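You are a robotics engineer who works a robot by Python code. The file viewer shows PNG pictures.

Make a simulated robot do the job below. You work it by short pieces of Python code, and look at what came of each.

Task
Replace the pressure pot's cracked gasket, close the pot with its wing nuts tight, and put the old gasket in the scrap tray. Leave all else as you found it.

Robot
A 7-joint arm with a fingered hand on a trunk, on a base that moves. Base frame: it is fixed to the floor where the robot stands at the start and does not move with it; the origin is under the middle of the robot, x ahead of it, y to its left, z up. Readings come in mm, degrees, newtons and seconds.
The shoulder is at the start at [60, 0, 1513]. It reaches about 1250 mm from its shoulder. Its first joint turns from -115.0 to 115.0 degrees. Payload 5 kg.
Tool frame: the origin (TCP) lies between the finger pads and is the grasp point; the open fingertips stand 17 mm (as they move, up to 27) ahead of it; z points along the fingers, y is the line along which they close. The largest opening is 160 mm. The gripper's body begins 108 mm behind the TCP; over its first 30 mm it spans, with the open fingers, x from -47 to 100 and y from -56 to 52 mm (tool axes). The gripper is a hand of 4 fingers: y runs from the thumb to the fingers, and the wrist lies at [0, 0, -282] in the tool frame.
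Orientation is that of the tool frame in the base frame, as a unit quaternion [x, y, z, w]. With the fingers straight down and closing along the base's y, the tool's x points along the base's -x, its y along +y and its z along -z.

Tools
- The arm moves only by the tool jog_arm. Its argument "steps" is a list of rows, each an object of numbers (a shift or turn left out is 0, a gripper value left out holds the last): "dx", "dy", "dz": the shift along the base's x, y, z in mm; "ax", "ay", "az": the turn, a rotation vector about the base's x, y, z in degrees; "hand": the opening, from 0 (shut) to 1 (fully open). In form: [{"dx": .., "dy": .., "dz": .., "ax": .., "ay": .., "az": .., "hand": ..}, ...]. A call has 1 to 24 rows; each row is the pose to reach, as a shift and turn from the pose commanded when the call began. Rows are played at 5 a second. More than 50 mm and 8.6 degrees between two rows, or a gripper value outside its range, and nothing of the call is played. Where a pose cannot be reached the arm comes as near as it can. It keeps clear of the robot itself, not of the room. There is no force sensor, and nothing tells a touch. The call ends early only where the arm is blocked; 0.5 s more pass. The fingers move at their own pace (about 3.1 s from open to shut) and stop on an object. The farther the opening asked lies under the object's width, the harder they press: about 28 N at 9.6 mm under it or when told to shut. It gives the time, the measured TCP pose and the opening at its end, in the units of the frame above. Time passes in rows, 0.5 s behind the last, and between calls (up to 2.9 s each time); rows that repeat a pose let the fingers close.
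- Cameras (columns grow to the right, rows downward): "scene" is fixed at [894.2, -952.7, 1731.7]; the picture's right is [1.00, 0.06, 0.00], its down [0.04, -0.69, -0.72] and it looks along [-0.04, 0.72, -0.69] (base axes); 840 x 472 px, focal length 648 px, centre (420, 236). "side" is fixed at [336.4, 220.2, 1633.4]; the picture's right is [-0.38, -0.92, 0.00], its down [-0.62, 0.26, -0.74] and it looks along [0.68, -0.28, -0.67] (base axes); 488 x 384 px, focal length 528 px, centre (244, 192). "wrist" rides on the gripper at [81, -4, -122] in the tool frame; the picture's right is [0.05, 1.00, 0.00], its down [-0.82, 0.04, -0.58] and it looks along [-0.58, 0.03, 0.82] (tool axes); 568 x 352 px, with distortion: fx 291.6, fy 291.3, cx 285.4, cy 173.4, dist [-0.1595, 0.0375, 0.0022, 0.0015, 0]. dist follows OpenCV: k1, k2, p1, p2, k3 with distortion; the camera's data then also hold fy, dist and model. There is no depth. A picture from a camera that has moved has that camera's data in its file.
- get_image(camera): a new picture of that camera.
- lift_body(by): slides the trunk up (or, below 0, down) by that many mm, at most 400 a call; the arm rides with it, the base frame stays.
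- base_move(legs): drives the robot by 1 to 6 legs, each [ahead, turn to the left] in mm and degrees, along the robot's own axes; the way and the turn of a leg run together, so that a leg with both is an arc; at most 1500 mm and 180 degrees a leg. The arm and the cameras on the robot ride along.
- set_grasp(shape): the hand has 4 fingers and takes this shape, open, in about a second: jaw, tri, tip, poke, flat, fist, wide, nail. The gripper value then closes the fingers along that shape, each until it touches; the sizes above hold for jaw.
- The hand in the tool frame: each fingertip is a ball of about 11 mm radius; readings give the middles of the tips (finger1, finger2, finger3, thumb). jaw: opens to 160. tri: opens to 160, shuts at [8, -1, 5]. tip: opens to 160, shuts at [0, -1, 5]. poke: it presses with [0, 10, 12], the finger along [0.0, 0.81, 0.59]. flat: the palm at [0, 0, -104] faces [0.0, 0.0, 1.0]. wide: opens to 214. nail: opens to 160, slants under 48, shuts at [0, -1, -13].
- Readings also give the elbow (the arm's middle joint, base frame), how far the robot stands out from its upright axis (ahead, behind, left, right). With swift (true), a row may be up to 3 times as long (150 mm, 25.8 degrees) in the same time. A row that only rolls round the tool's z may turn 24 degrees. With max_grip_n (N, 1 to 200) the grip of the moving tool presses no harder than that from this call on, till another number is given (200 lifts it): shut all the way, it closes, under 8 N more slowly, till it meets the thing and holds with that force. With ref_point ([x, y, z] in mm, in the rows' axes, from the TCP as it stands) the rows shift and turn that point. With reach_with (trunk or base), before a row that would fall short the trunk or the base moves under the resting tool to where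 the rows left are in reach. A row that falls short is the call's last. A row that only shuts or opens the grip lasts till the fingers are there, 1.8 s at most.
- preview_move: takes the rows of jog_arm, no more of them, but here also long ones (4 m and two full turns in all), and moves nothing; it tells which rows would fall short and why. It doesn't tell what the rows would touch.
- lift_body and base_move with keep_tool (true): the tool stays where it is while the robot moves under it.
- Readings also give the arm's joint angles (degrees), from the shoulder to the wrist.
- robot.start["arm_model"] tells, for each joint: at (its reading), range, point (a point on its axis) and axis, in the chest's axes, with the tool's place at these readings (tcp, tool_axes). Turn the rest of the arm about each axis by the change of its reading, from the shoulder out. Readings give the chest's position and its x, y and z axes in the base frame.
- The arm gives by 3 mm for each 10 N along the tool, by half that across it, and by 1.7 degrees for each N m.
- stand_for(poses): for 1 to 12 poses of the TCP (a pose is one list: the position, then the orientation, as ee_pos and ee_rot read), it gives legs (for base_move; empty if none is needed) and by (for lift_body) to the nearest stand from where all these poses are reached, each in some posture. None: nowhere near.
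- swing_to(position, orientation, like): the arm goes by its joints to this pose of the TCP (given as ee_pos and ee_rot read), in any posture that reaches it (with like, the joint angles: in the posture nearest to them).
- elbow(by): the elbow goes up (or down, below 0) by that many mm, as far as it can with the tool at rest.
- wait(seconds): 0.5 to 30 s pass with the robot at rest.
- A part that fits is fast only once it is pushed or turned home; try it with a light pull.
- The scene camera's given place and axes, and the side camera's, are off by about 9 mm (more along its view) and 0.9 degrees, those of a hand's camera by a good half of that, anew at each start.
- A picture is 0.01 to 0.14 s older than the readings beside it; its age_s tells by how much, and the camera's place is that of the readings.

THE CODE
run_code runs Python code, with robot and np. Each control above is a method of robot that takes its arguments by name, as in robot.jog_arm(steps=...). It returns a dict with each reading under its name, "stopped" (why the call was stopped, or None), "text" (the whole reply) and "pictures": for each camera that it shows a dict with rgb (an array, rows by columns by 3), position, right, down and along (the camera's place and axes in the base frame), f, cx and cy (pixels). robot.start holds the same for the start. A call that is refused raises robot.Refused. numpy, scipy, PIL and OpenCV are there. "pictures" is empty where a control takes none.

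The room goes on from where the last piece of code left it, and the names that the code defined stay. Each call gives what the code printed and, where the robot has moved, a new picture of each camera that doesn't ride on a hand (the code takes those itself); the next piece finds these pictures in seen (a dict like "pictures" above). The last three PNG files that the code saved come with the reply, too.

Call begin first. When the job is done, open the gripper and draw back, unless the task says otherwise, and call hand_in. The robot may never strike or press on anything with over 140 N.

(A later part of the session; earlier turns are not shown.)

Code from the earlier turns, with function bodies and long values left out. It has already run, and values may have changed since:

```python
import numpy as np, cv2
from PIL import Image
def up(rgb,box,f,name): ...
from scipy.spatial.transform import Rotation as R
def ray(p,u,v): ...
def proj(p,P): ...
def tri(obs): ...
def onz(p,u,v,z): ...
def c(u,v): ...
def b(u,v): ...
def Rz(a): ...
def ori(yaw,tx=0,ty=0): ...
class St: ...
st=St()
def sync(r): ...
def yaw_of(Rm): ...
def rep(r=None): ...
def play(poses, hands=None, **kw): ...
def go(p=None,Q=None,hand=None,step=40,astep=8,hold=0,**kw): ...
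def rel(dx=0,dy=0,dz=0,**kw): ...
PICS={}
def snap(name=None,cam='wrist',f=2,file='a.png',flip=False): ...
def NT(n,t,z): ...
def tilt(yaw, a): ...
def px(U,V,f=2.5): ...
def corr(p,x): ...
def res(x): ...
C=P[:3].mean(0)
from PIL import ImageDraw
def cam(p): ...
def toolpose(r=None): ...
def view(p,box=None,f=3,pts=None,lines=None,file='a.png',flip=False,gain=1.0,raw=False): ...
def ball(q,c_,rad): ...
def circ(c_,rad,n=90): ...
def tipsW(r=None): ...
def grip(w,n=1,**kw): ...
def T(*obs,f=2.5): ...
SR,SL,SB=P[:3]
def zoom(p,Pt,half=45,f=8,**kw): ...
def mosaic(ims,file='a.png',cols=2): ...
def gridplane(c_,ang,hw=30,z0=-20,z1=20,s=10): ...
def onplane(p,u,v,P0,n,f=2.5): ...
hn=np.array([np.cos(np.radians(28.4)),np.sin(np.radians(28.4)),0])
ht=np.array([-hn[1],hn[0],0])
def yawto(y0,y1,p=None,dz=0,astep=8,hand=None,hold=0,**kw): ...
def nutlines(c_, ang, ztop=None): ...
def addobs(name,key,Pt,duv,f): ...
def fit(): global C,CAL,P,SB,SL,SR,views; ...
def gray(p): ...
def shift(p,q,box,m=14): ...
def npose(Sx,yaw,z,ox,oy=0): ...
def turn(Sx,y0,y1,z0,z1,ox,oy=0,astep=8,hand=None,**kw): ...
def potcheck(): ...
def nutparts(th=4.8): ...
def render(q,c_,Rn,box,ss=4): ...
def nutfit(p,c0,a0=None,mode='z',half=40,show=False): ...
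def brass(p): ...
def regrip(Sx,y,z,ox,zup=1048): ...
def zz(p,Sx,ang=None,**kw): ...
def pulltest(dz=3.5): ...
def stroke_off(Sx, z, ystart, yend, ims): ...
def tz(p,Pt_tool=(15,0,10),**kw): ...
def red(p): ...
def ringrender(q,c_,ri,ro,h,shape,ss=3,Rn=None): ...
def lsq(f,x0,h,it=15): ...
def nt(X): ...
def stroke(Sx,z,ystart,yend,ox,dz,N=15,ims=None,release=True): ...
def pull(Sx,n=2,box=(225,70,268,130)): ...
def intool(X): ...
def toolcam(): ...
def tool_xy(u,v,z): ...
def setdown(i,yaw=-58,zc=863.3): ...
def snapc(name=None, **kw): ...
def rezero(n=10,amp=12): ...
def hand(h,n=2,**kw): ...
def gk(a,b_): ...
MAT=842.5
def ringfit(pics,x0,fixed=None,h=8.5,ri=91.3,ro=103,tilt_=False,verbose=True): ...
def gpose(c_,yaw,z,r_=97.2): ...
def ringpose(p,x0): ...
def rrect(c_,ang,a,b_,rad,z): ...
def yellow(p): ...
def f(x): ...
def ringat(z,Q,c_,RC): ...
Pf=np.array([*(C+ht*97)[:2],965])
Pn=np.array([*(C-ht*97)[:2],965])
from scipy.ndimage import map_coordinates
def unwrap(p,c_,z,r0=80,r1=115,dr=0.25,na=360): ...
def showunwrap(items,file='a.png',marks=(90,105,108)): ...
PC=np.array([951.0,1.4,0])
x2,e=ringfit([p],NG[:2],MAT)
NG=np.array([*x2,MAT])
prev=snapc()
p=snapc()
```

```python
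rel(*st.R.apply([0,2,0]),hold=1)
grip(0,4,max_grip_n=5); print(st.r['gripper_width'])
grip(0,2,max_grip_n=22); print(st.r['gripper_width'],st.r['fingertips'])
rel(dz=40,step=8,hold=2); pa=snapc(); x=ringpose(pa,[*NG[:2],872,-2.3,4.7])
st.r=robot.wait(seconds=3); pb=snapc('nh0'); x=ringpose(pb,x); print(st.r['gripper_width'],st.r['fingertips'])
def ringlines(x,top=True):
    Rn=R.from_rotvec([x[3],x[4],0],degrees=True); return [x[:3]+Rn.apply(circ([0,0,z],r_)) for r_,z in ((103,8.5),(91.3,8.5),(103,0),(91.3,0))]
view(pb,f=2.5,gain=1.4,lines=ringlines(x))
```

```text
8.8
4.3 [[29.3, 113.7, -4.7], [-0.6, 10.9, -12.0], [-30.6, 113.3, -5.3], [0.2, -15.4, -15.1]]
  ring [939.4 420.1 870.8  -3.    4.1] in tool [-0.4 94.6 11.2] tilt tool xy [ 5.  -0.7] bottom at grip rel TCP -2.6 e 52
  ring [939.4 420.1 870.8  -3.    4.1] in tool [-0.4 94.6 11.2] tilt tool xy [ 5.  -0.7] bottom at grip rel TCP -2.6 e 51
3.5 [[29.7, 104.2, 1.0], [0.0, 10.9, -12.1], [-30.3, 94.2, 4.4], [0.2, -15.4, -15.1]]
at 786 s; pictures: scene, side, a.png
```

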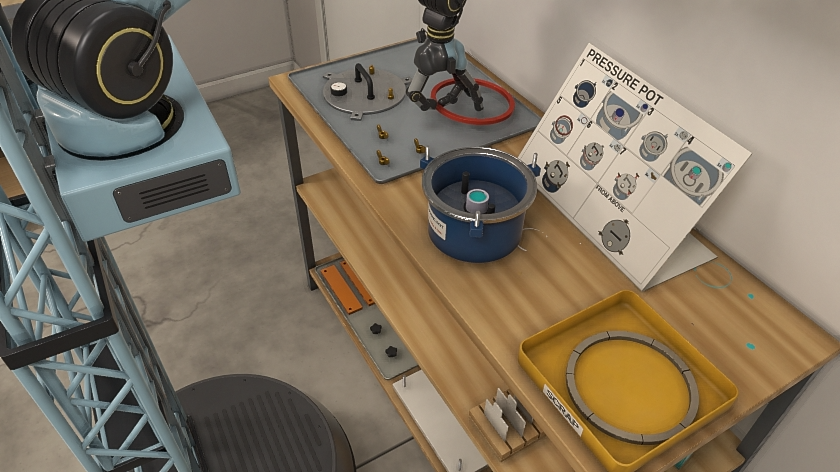

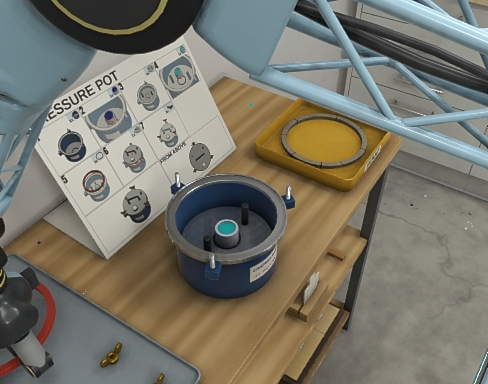

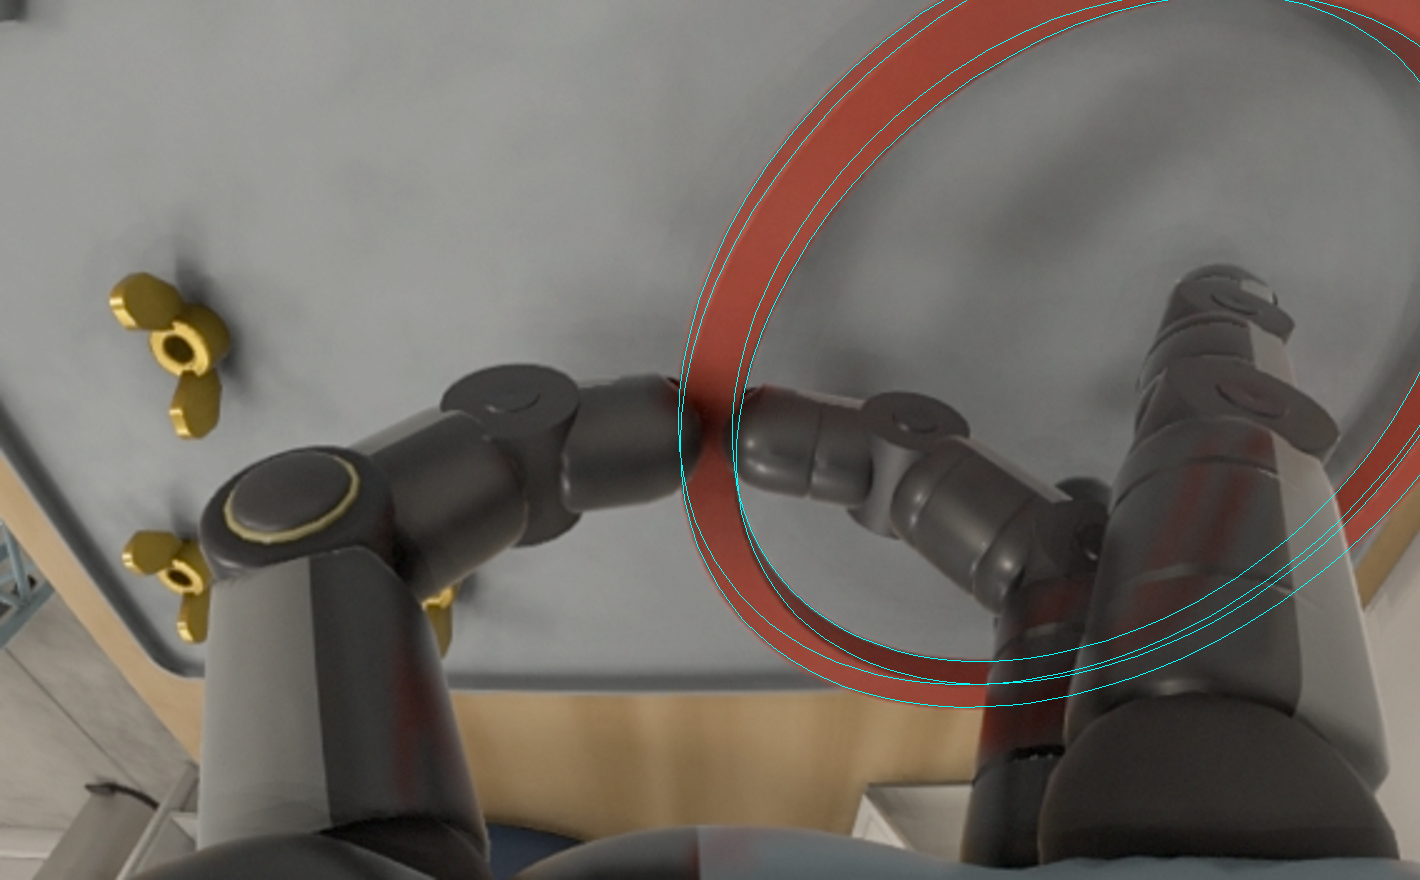

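```python
p0_,Q0_=pb['cmd']; RCn=Q0_.inv().apply(x[:3]-p0_); RT=Q0_.inv().apply([x[3],x[4],0]); print(RCn,RT)
PICS['bare_scene']=snap(cam='scene',file=None); 
Qn=ori(-61.6,tx=-RT[0],ty=-RT[1])
def ringto(c_,zb,**kw): return go(np.array([c_[0],c_[1],zb])-Qn.apply(RCn),Qn,**kw)
go([st.p[0],st.p[1],1050],step=15); ringto(NG,1040,astep=2); ringto(PC,1040,step=15); ringto(PC,1000,step=10,hold=3); rep()
p=snapc('nh1'); x=ringpose(p,[PC[0],PC[1],1000,0,0])
view(p,f=2.5,gain=1.3,lines=[circ([PC[0],PC[1],965],90),circ([PC[0],PC[1],966.5],108)],pts=[SR,[951.1,2.3,925],[926.1,48,942]])
a=snap('nh1s',cam='scene',file=None); b_=snap('nh1d',cam='side',file=None)
mosaic([view(a,(395,100,555,280),5,file=None),view(b_,(150,130,310,310),5,file=None)],'b.png')
```

```text
[-0.43020654 94.58115204 11.16100958] [ 5.03602375 -0.7195435   0.        ]
t 797.1 pos [867.2, -43.9, 1002.4] err [ 0.1 -0.3 -0.4] yaw -61.5 rerr [ 0.1 -0.1  0.1] w 3.2 J [7.0, 34.6, 1.1, 135.8, 5.3, 4.6, -7.9]  
  ring [ 9.498e+02  2.100e+00  9.977e+02 -1.000e-01  1.100e+00] in tool [ 0.7 93.7 13.4] tilt tool xy [1.  0.4] bottom at grip rel TCP -12.0 e 65
at 797 s; pictures: scene, side, a.png, b.png
```

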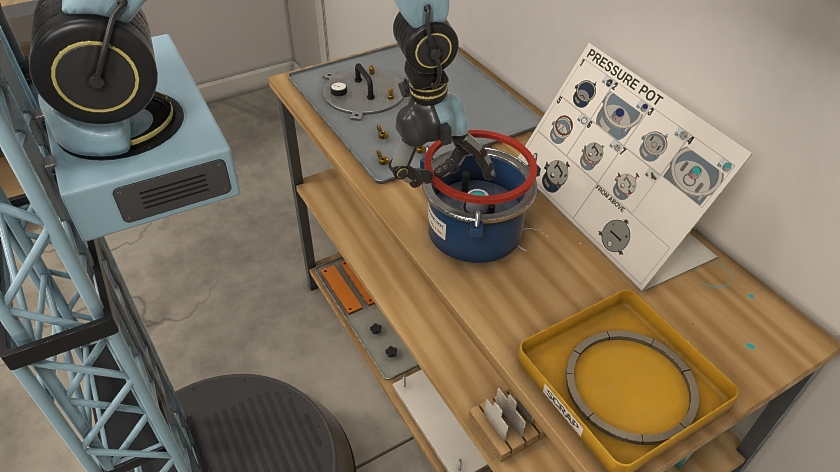

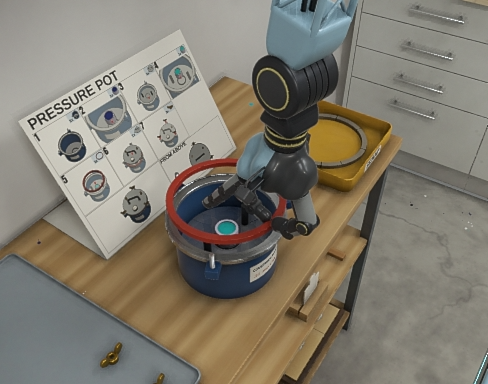

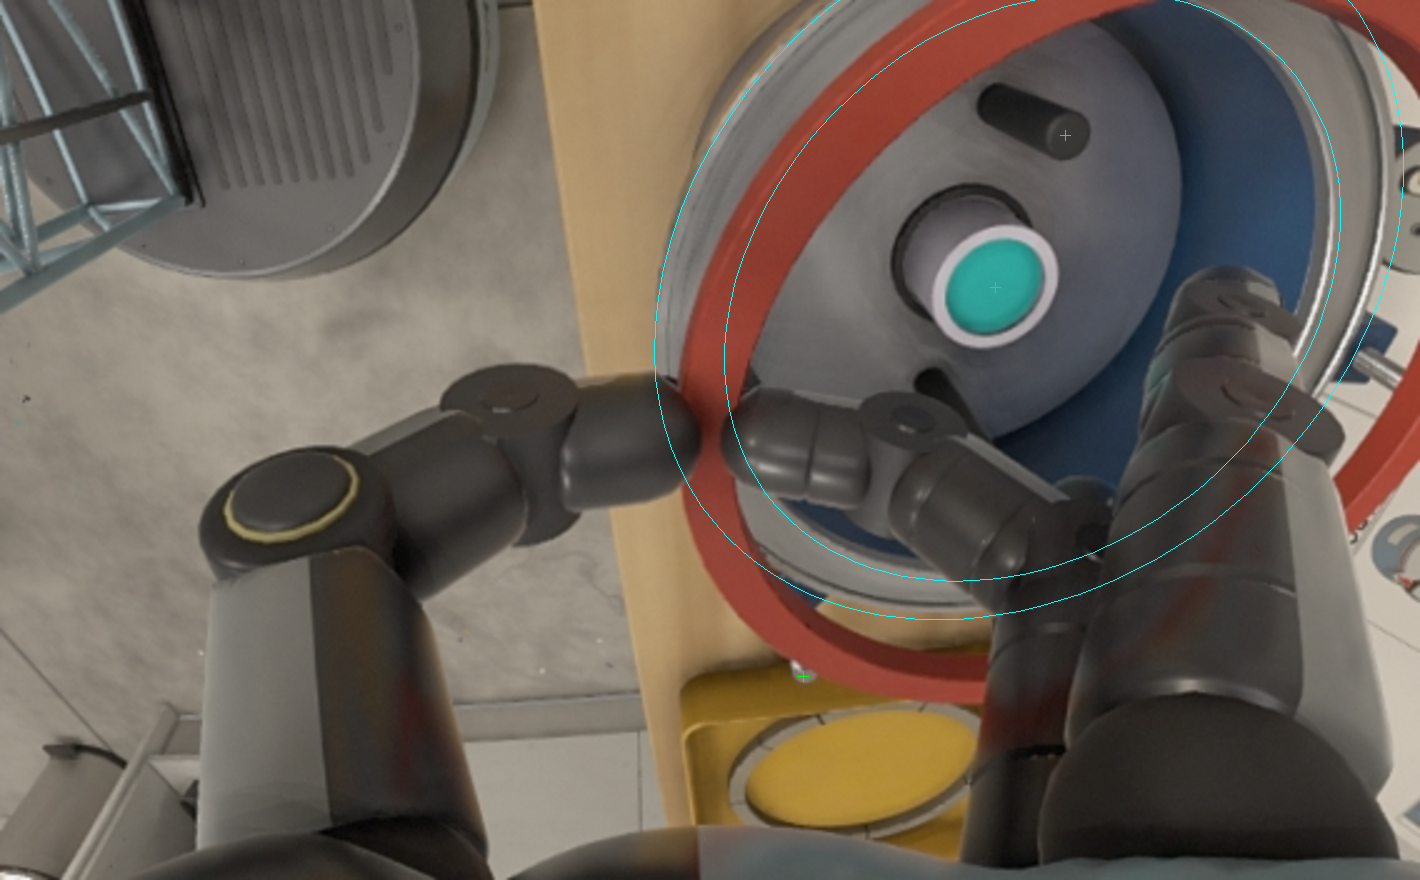

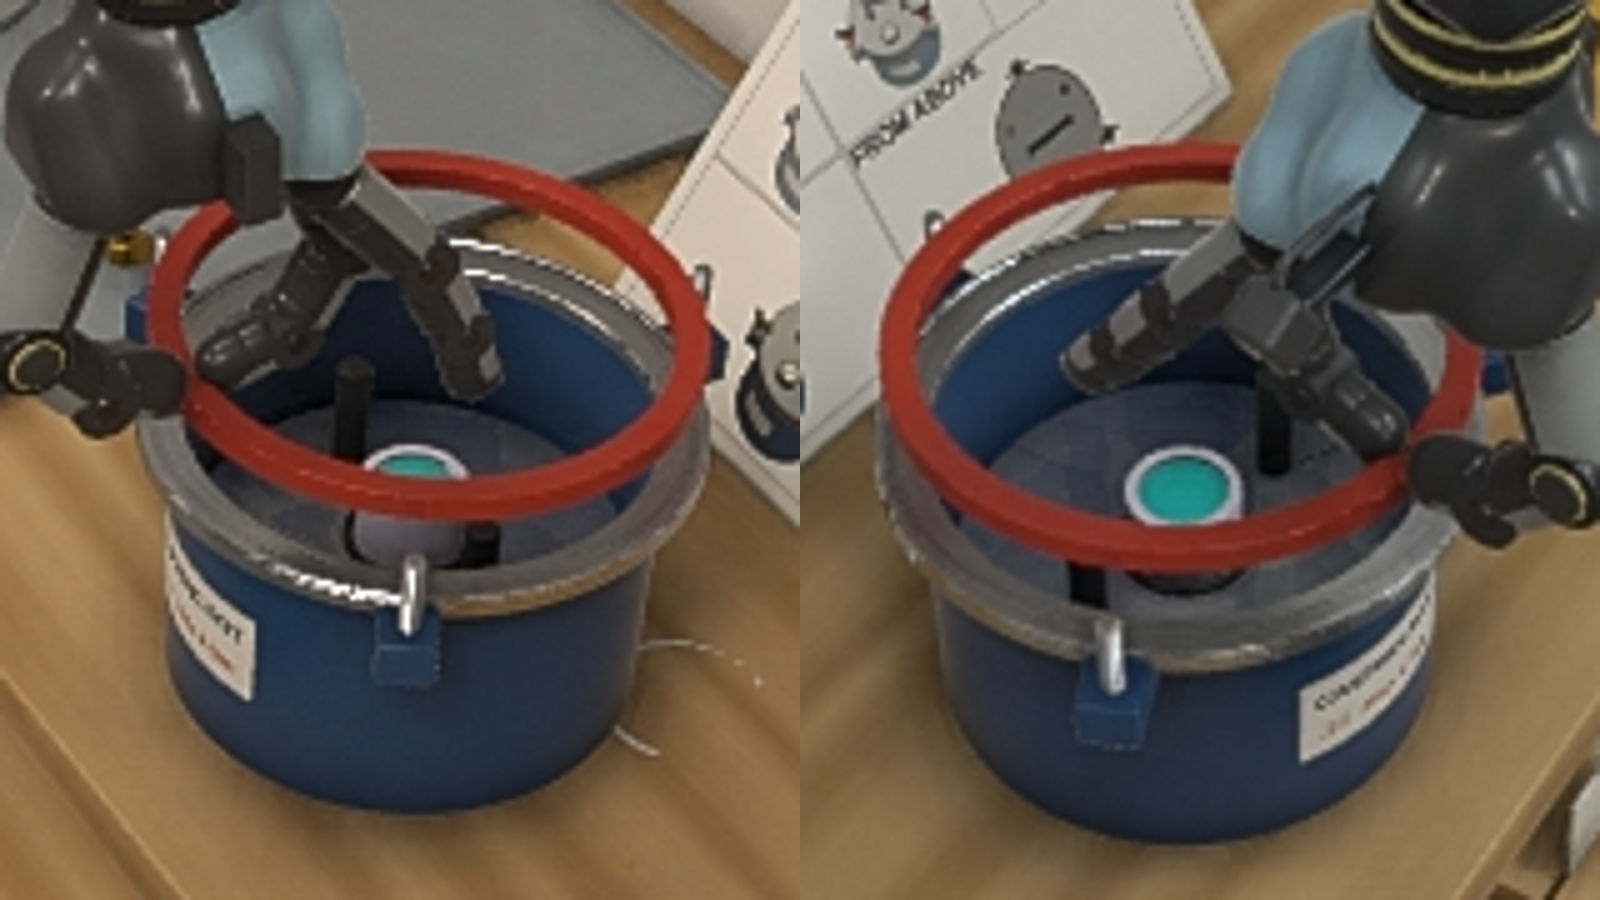

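```python
ringto(PC+[1,-0.5,0],973,step=6,hold=4); rep()
p=snapc('nh2'); x=ringpose(p,[PC[0],PC[1],971,0,1])
view(p,f=2.5,gain=1.3,pts=[SR,[951.1,2.3,925],[926.1,48,942]])
showunwrap([(p,x,x[2]),(p,x,x[2]-4),(p,x,x[2]-8),(p,x,x[2]-12)],'b.png',marks=(89.6,103.8,106.9))
a=snap('nh2s',cam='scene',file=None); b_=snap('nh2d',cam='side',file=None)
mosaic([view(a,(410,130,550,240),6,file=None),view(b_,(160,160,300,270),6,file=None)],'c.png')
```

```text
t 799.0 pos [869.1, -44.2, 975.5] err [ 1.  -0.1 -0.3] yaw -61.5 rerr [ 0.1 -0.1  0.1] w 3.2 J [7.4, 38.3, 1.5, 135.0, 5.1, 1.7, -8.0]  
  ring [ 9.511e+02  1.700e+00  9.723e+02 -4.000e-01  8.000e-01] in tool [ 0.6 94.1 11.9] tilt tool xy [0.9 0. ] bottom at grip rel TCP -10.6 e 83
at 799 s; pictures: scene, side, a.png, b.png, c.png
```

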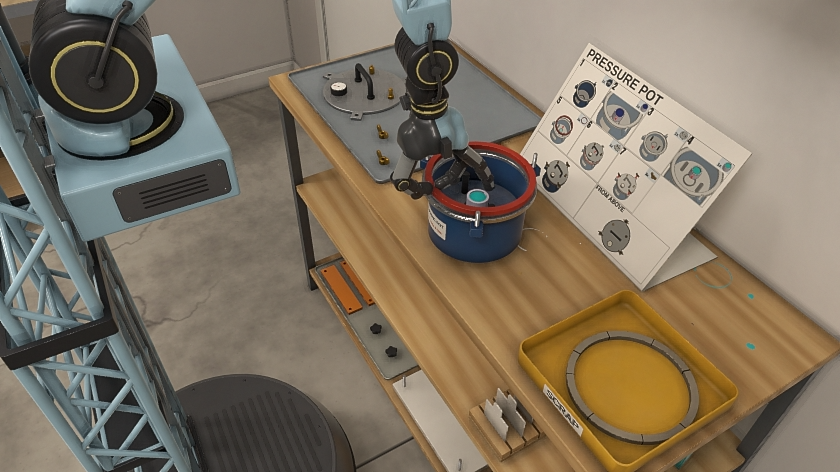

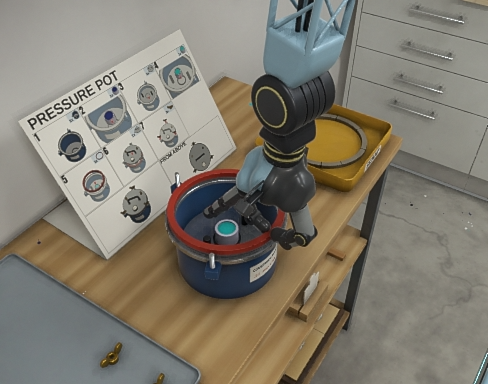

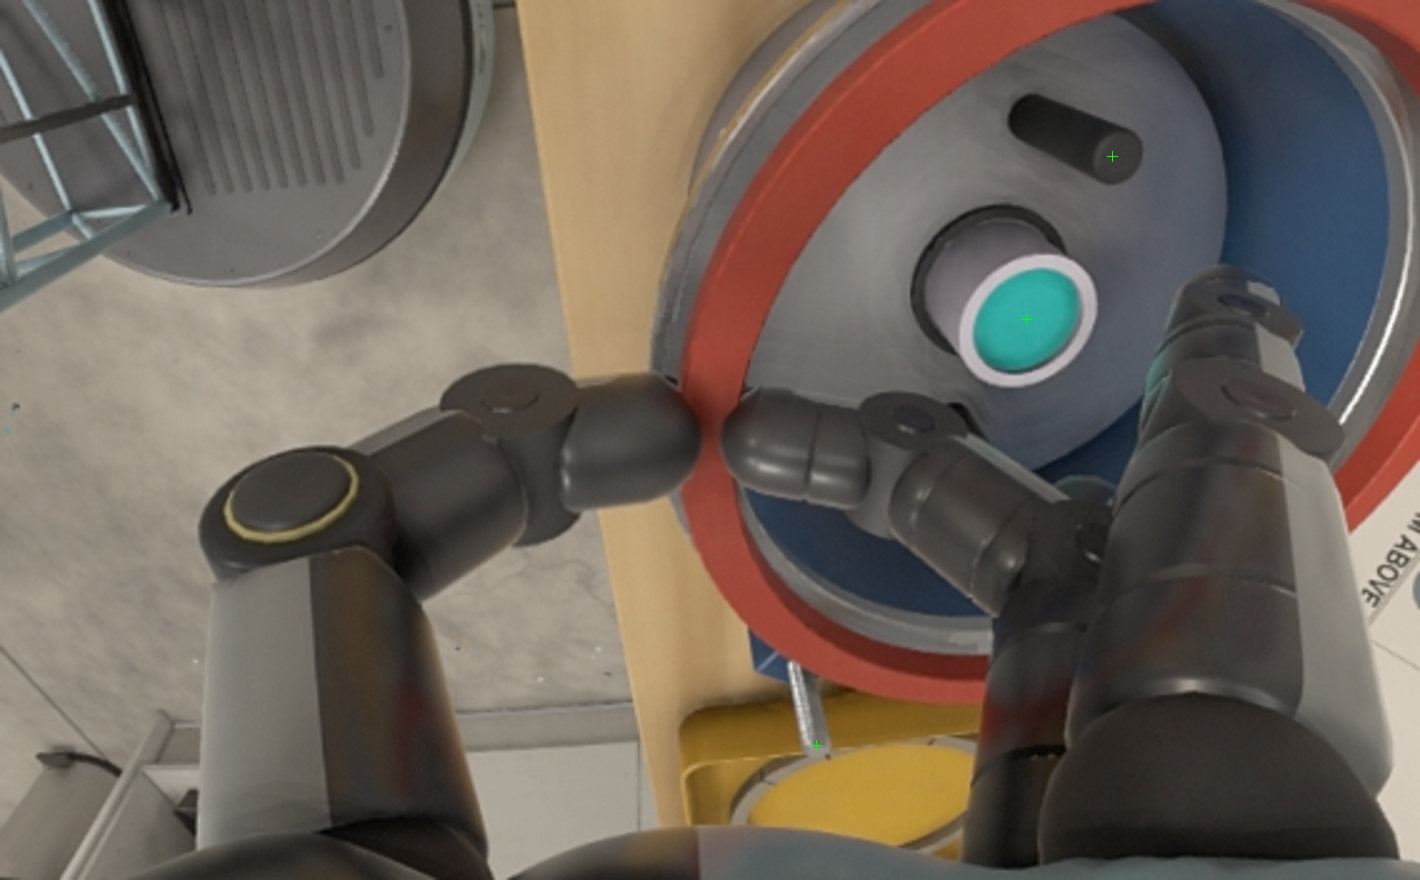

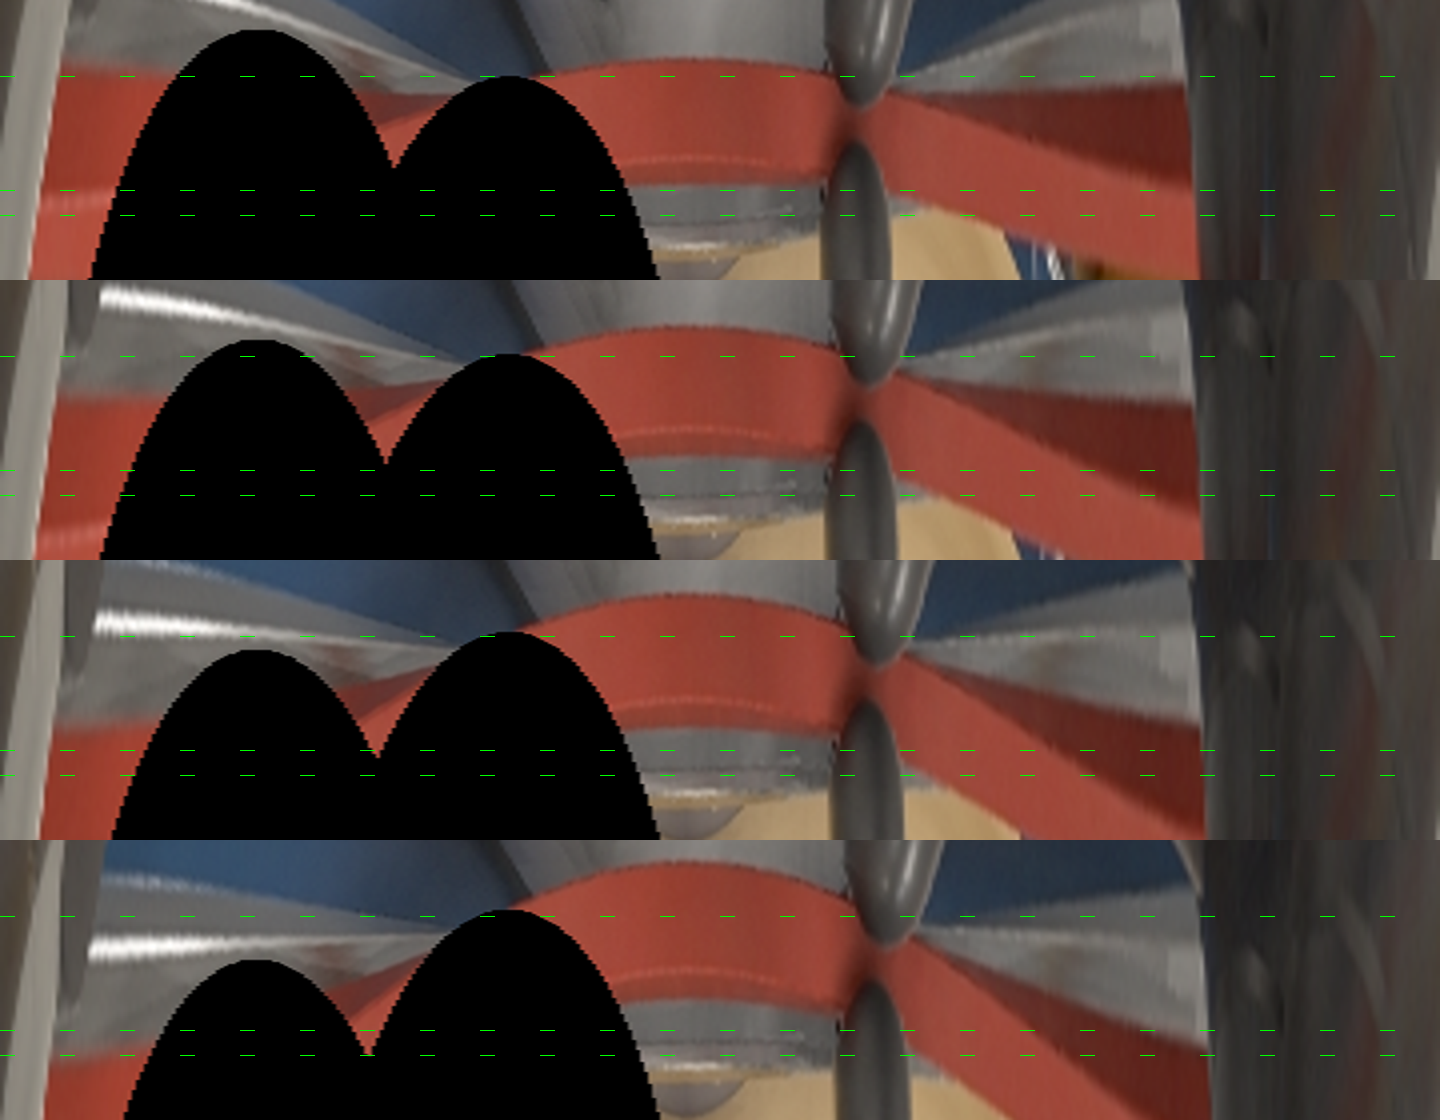

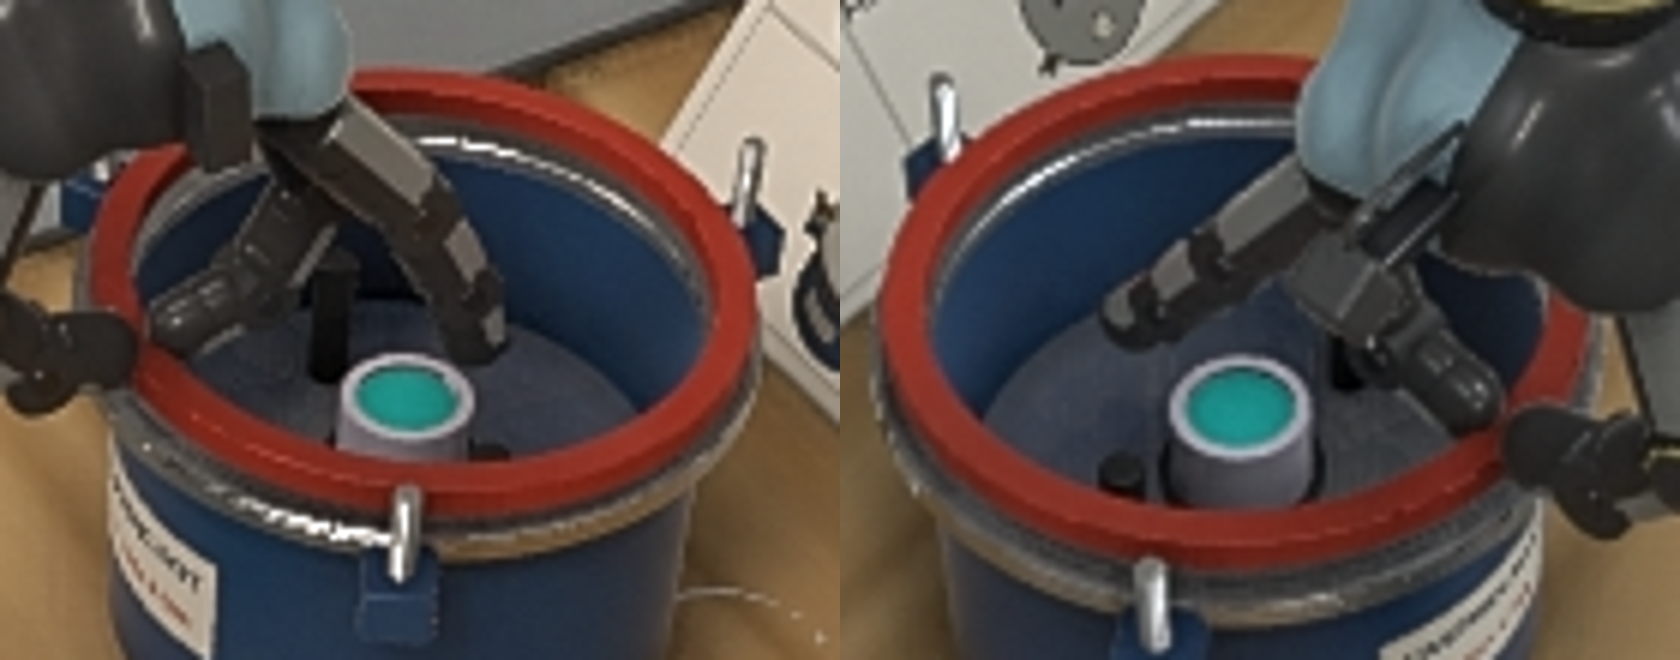

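```python
rel(-2,0.3,-2,hold=1); rel(dz=-3,step=1.5,hold=3); rep()
p=snapc('nh3'); x=ringpose(p,x+[-2,0.3,-5,0,0])
view(p,f=2.5,gain=1.3)
showunwrap([(p,x,x[2]),(p,x,x[2]-3)],'b.png',marks=(89.6,103.8,106.9))
```

```text
t 800.6 pos [866.4, -43.3, 969.0] err [ 0.3  0.5 -1.8] yaw -61.5 rerr [ 0.1 -0.1  0.1] w 3.2 J [7.1, 38.9, 1.5, 135.1, 5.3, 0.9, -7.8]  
  ring [ 9.502e+02  3.200e+00  9.681e+02 -6.000e-01  6.000e-01] in tool [ 1.2 95.7 11.2] tilt tool xy [ 0.8 -0.3] bottom at grip rel TCP -9.9 e 52
at 801 s; pictures: scene, side, a.png, b.png
```

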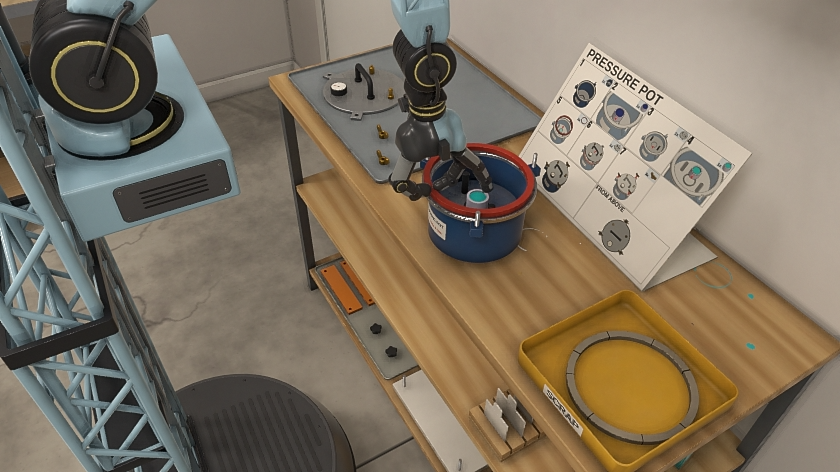

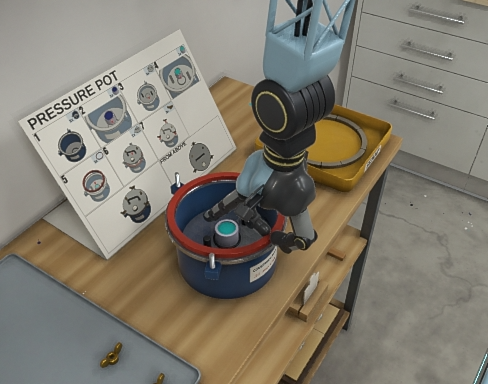

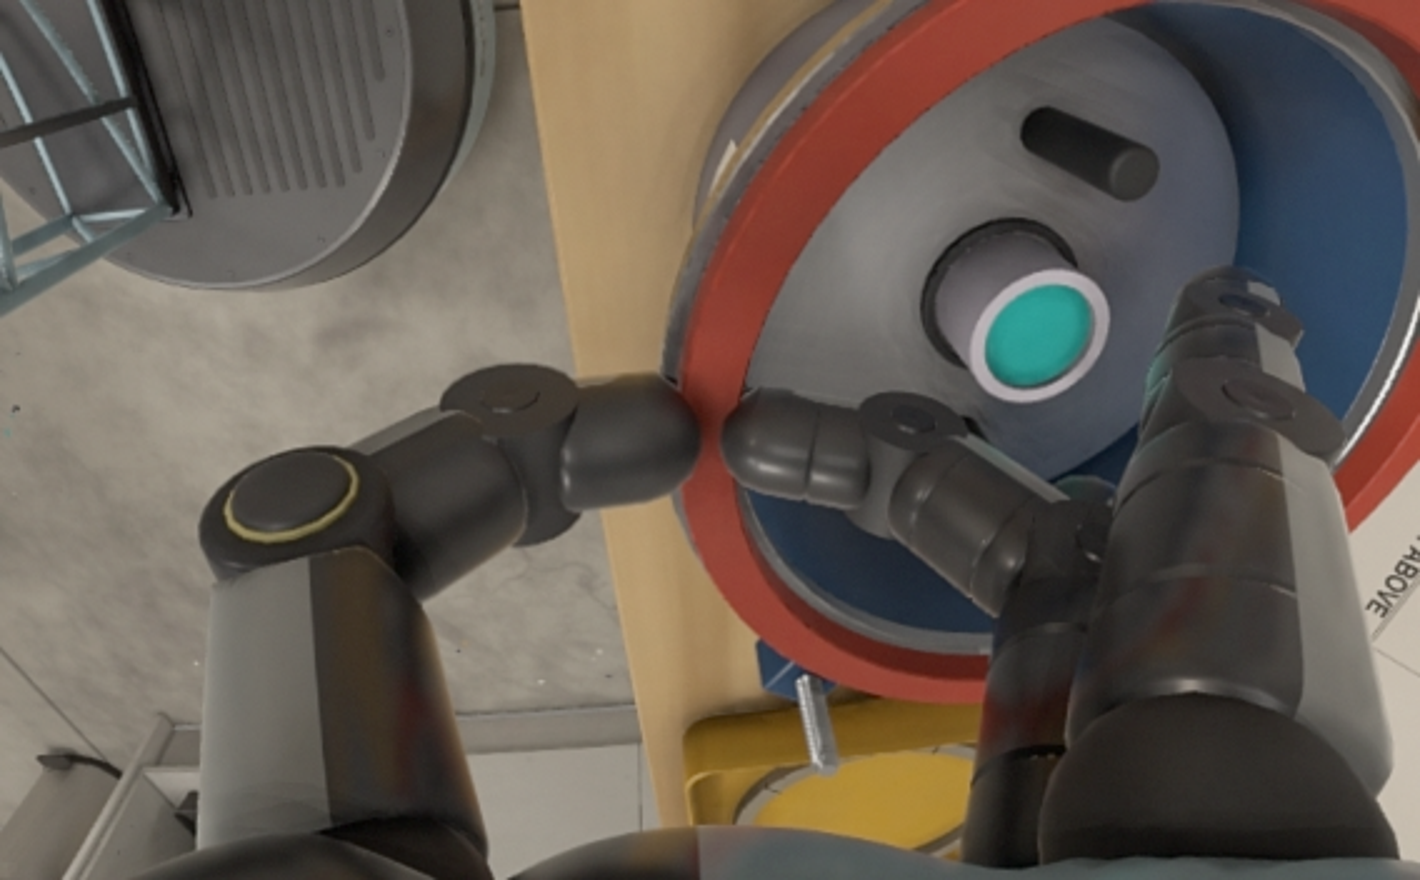

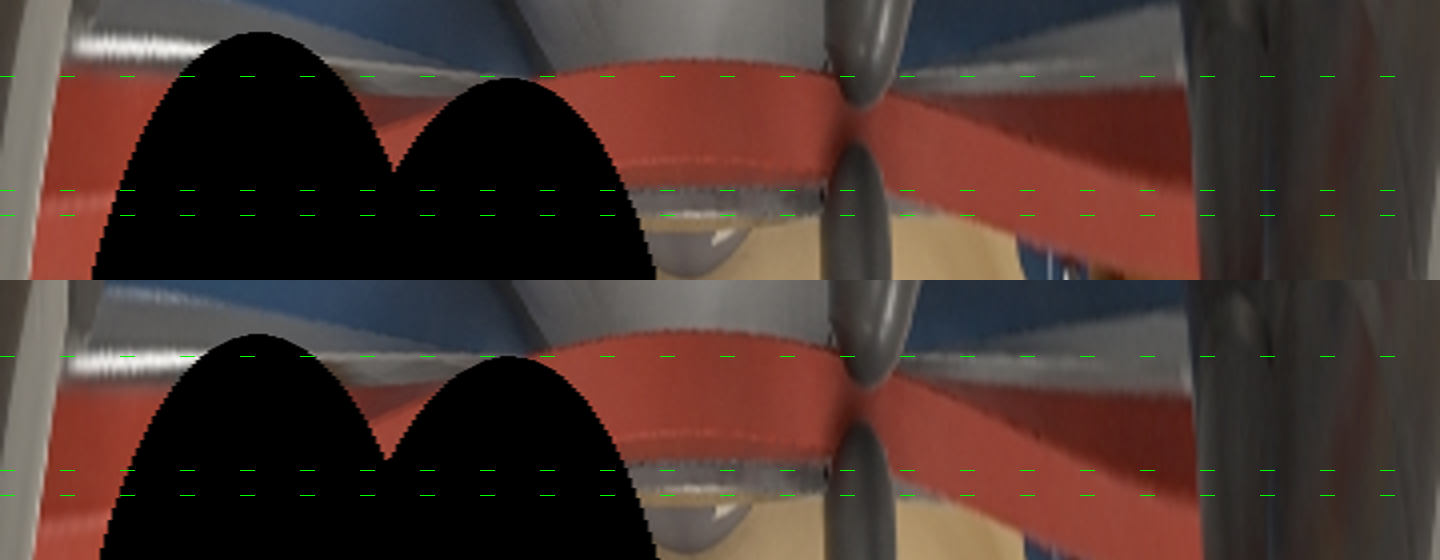

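```python
prev=snapc()
for k in range(2):
    rel(0.2,0,-1.3,hold=2); p=snapc(); print((np.array(st.r['ee_pos'])-st.p).round(1),'cup',shift(prev,p,(385,105,440,160),m=5),'ring',shift(prev,p,(285,195,340,270),m=5)); prev=p
showunwrap([(p,x,x[2]-2.6)],'c.png',marks=(89.6,103.8,106.9))
grip(24,4); robot.wait(seconds=0.5); pr=snapc('nh4')
rel(dz=25,step=6); go([st.p[0],st.p[1],1050],ori(-61.6),astep=3); grip(160,2)
go([C[0]-30,C[1]+55,1045],ori(-61.6),hold=4); p=snapc('t1'); view(p,f=2.5,gain=1.3,file='a.png')
go([C[0]+30,C[1]-55,1060],ori(28.4)); go([C[0]+30,C[1]-55,1045],ori(118.4),hold=4); st.yaw=118.4; rep(); p=snapc('t2'); view(p,f=2.5,gain=1.3,file='b.png')
U=[]
for n in ('t1','t2'):
    xx,e=ringfit([PICS[n]],[PC[0],PC[1],965,0,0],tilt_=True); print(xx.round(2),e); U.append((PICS[n],xx,xx[2]+1.5))
showunwrap(U,'c.png',marks=(89.6,103.8,106.9))
```

```text
[ 0.3  0.7 -0.9] cup [-0.03  0.24  1.  ] ring [-0.15 -0.    1.  ]
[-0.4 -1.6 -0.7] cup [ 0.96 -0.72  0.99] ring [0.17 0.2  0.99]
t 817.6 pos [980.2, -54.9, 1044.8] err [-0.4 -1.  -0.2] yaw 118.2 rerr [-0.2 -0.1 -0.2] w 160.1 J [43.1, 43.1, 39.5, 118.9, -48.8, 35.6, -145.4]  
[ 9.4938e+02  3.8000e-01  9.6138e+02 -9.8000e-01 -6.7000e-01] 172.72007297464012
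[9.4932e+02 1.1400e+00 9.6239e+02 8.9000e-01 2.7000e-01] 56.550059578699006
at 818 s; pictures: scene, side, a.png, b.png, c.png
```

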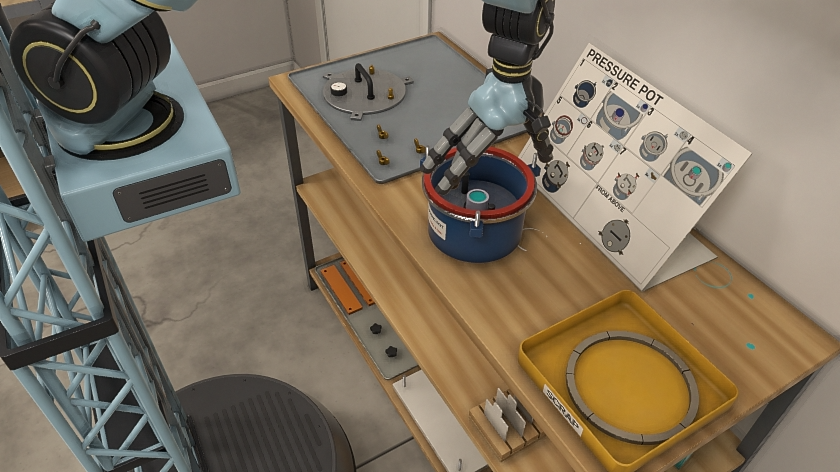

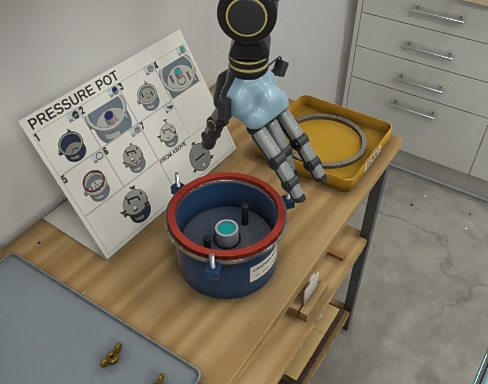

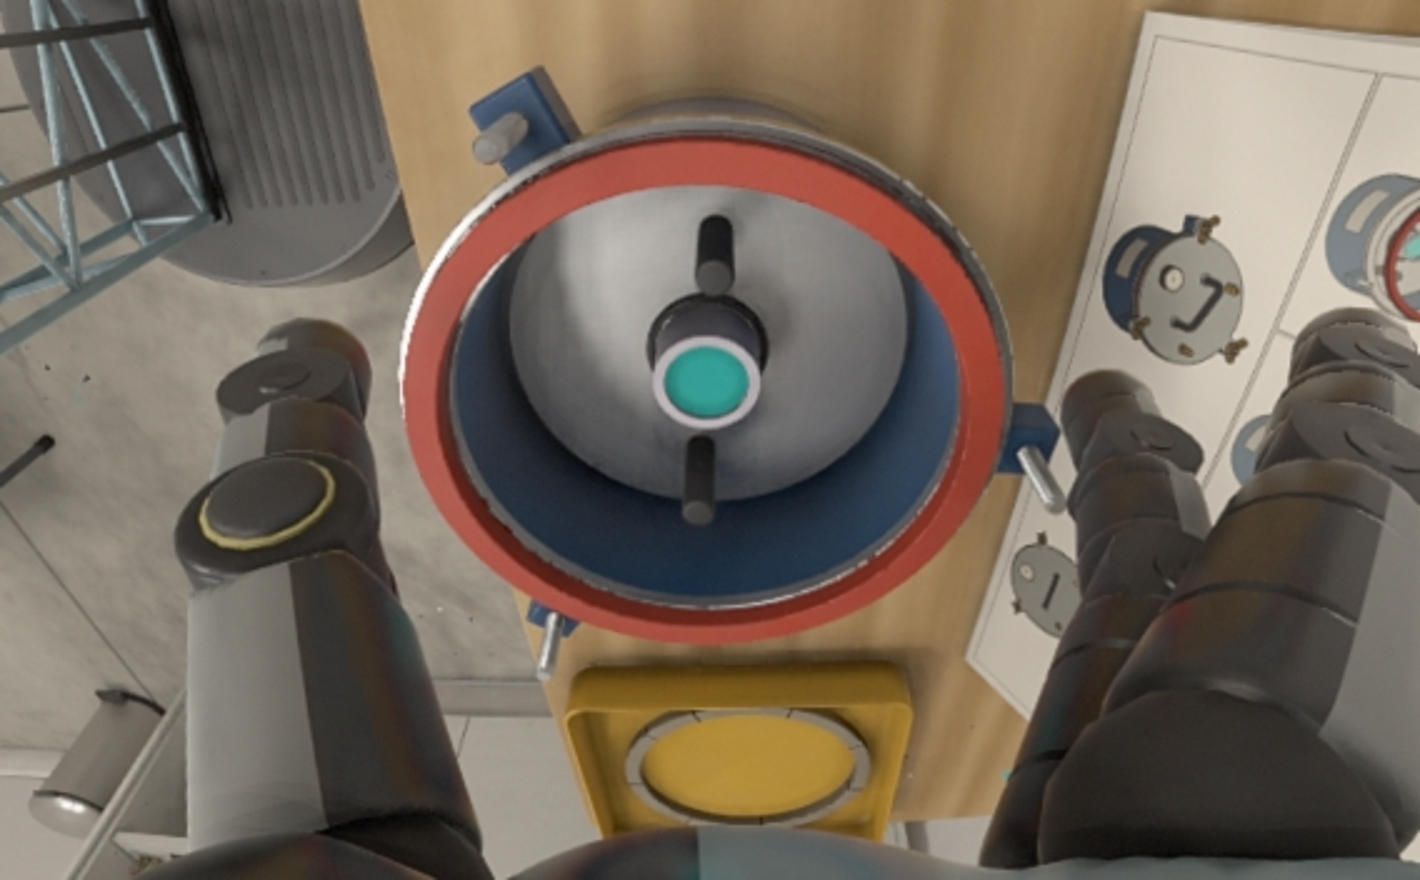

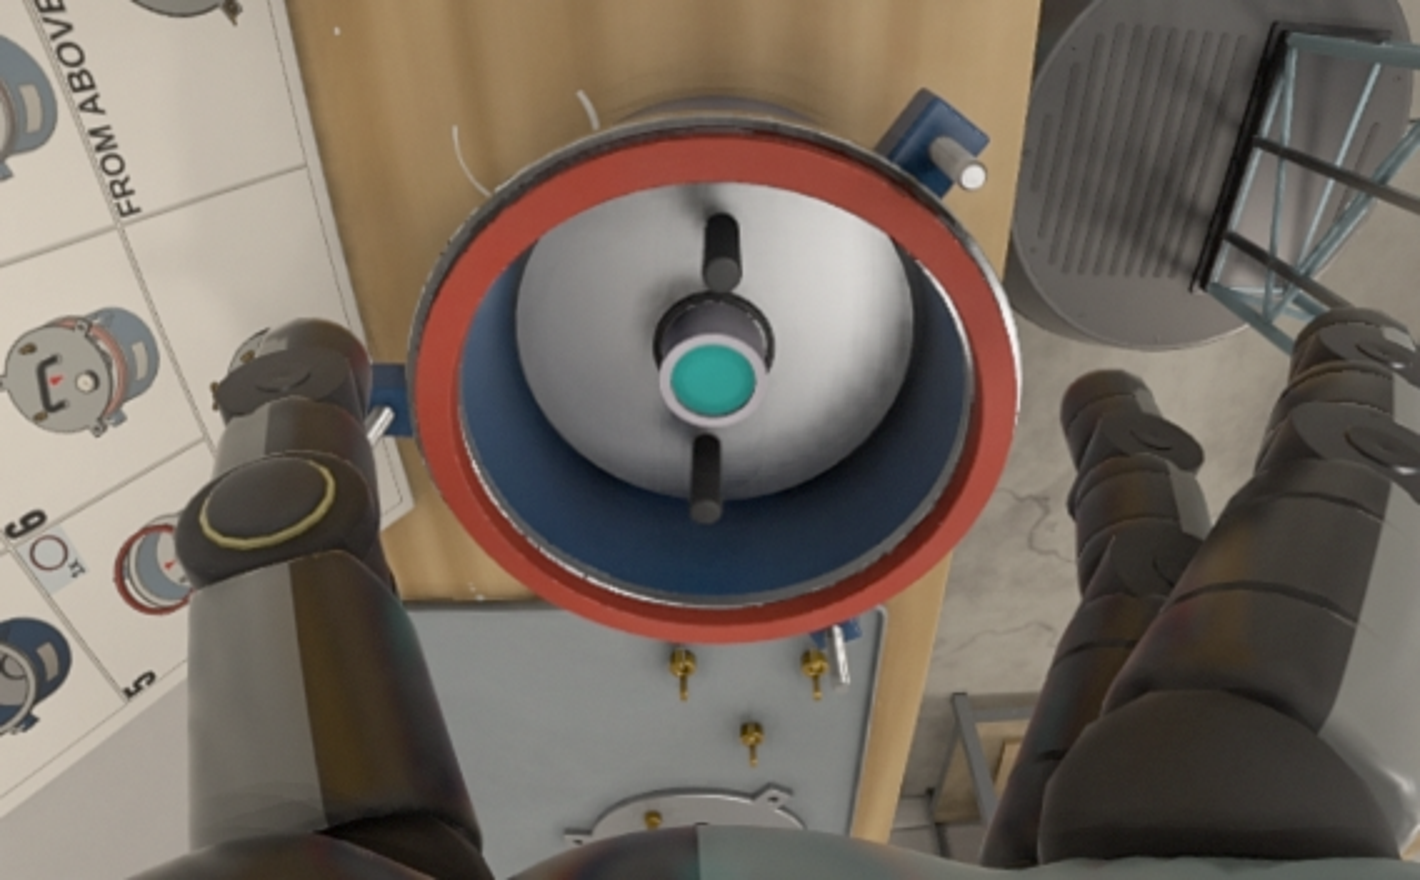

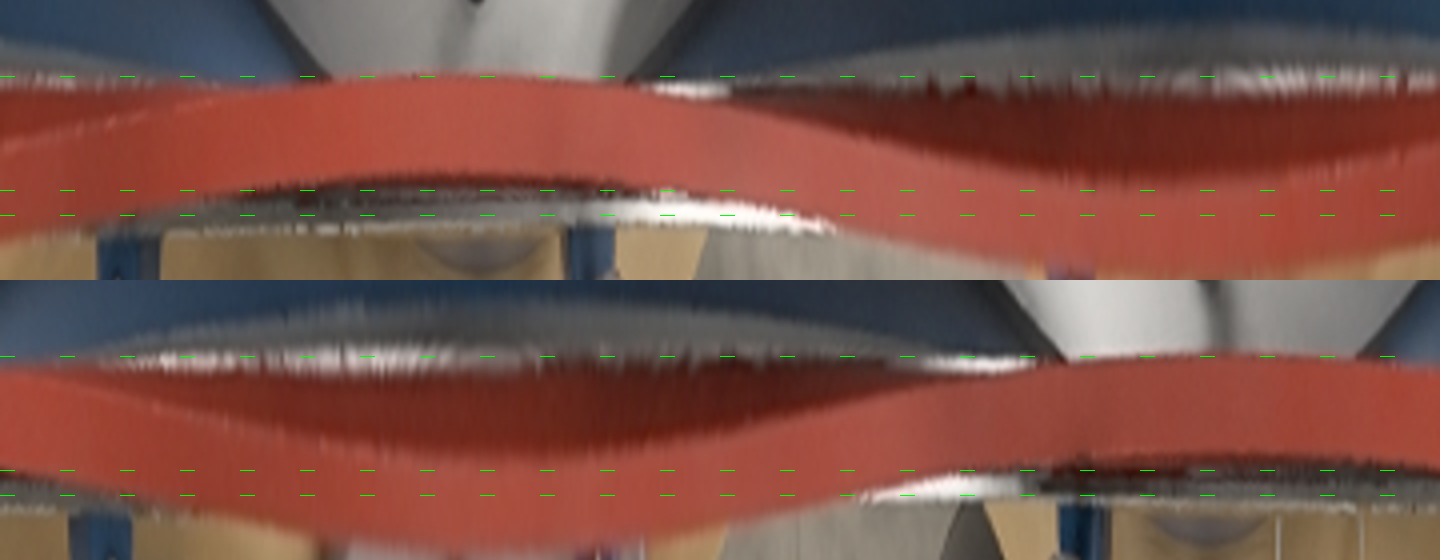

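```python
go([*(C-hn*62)[:2],1045],ori(28.4),hold=4); p=snapc('t3')
go([C[0],C[1],1060],ori(-61.6)); go([*(C+hn*62)[:2],1045],ori(-151.6),hold=4); st.yaw=-151.6; rep(); p=snapc('t4')
U=[]
for n in ('t3','t4'):
    xx,e=ringfit([PICS[n]],[PC[0],PC[1],963,0,0],tilt_=True); print(xx.round(2),e); U.append((PICS[n],xx,xx[2]+1.5))
showunwrap(U,'c.png',marks=(89.6,103.8,106.9))
mosaic([view(PICS[n],(150,35,420,270),3,gain=1.3,file=None) for n in ('t3','t4')])
```

```text
t 827.0 pos [1005.3, 30.2, 1044.8] err [ 0.2 -0.4 -0.2] yaw -151.3 rerr [0.2 0.3 0.3] w 160.1 J [-15.3, 42.5, -26.0, 110.1, 31.7, 34.7, 61.8]  
[ 9.4967e+02  1.9200e+00  9.6328e+02  1.3000e-01 -4.0000e-01] 25.149489912488036
[ 9.4908e+02  6.8000e-01  9.5932e+02 -6.9000e-01  1.5300e+00] 236.17538818064392
at 827 s; pictures: scene, side, c.png, a.png
```

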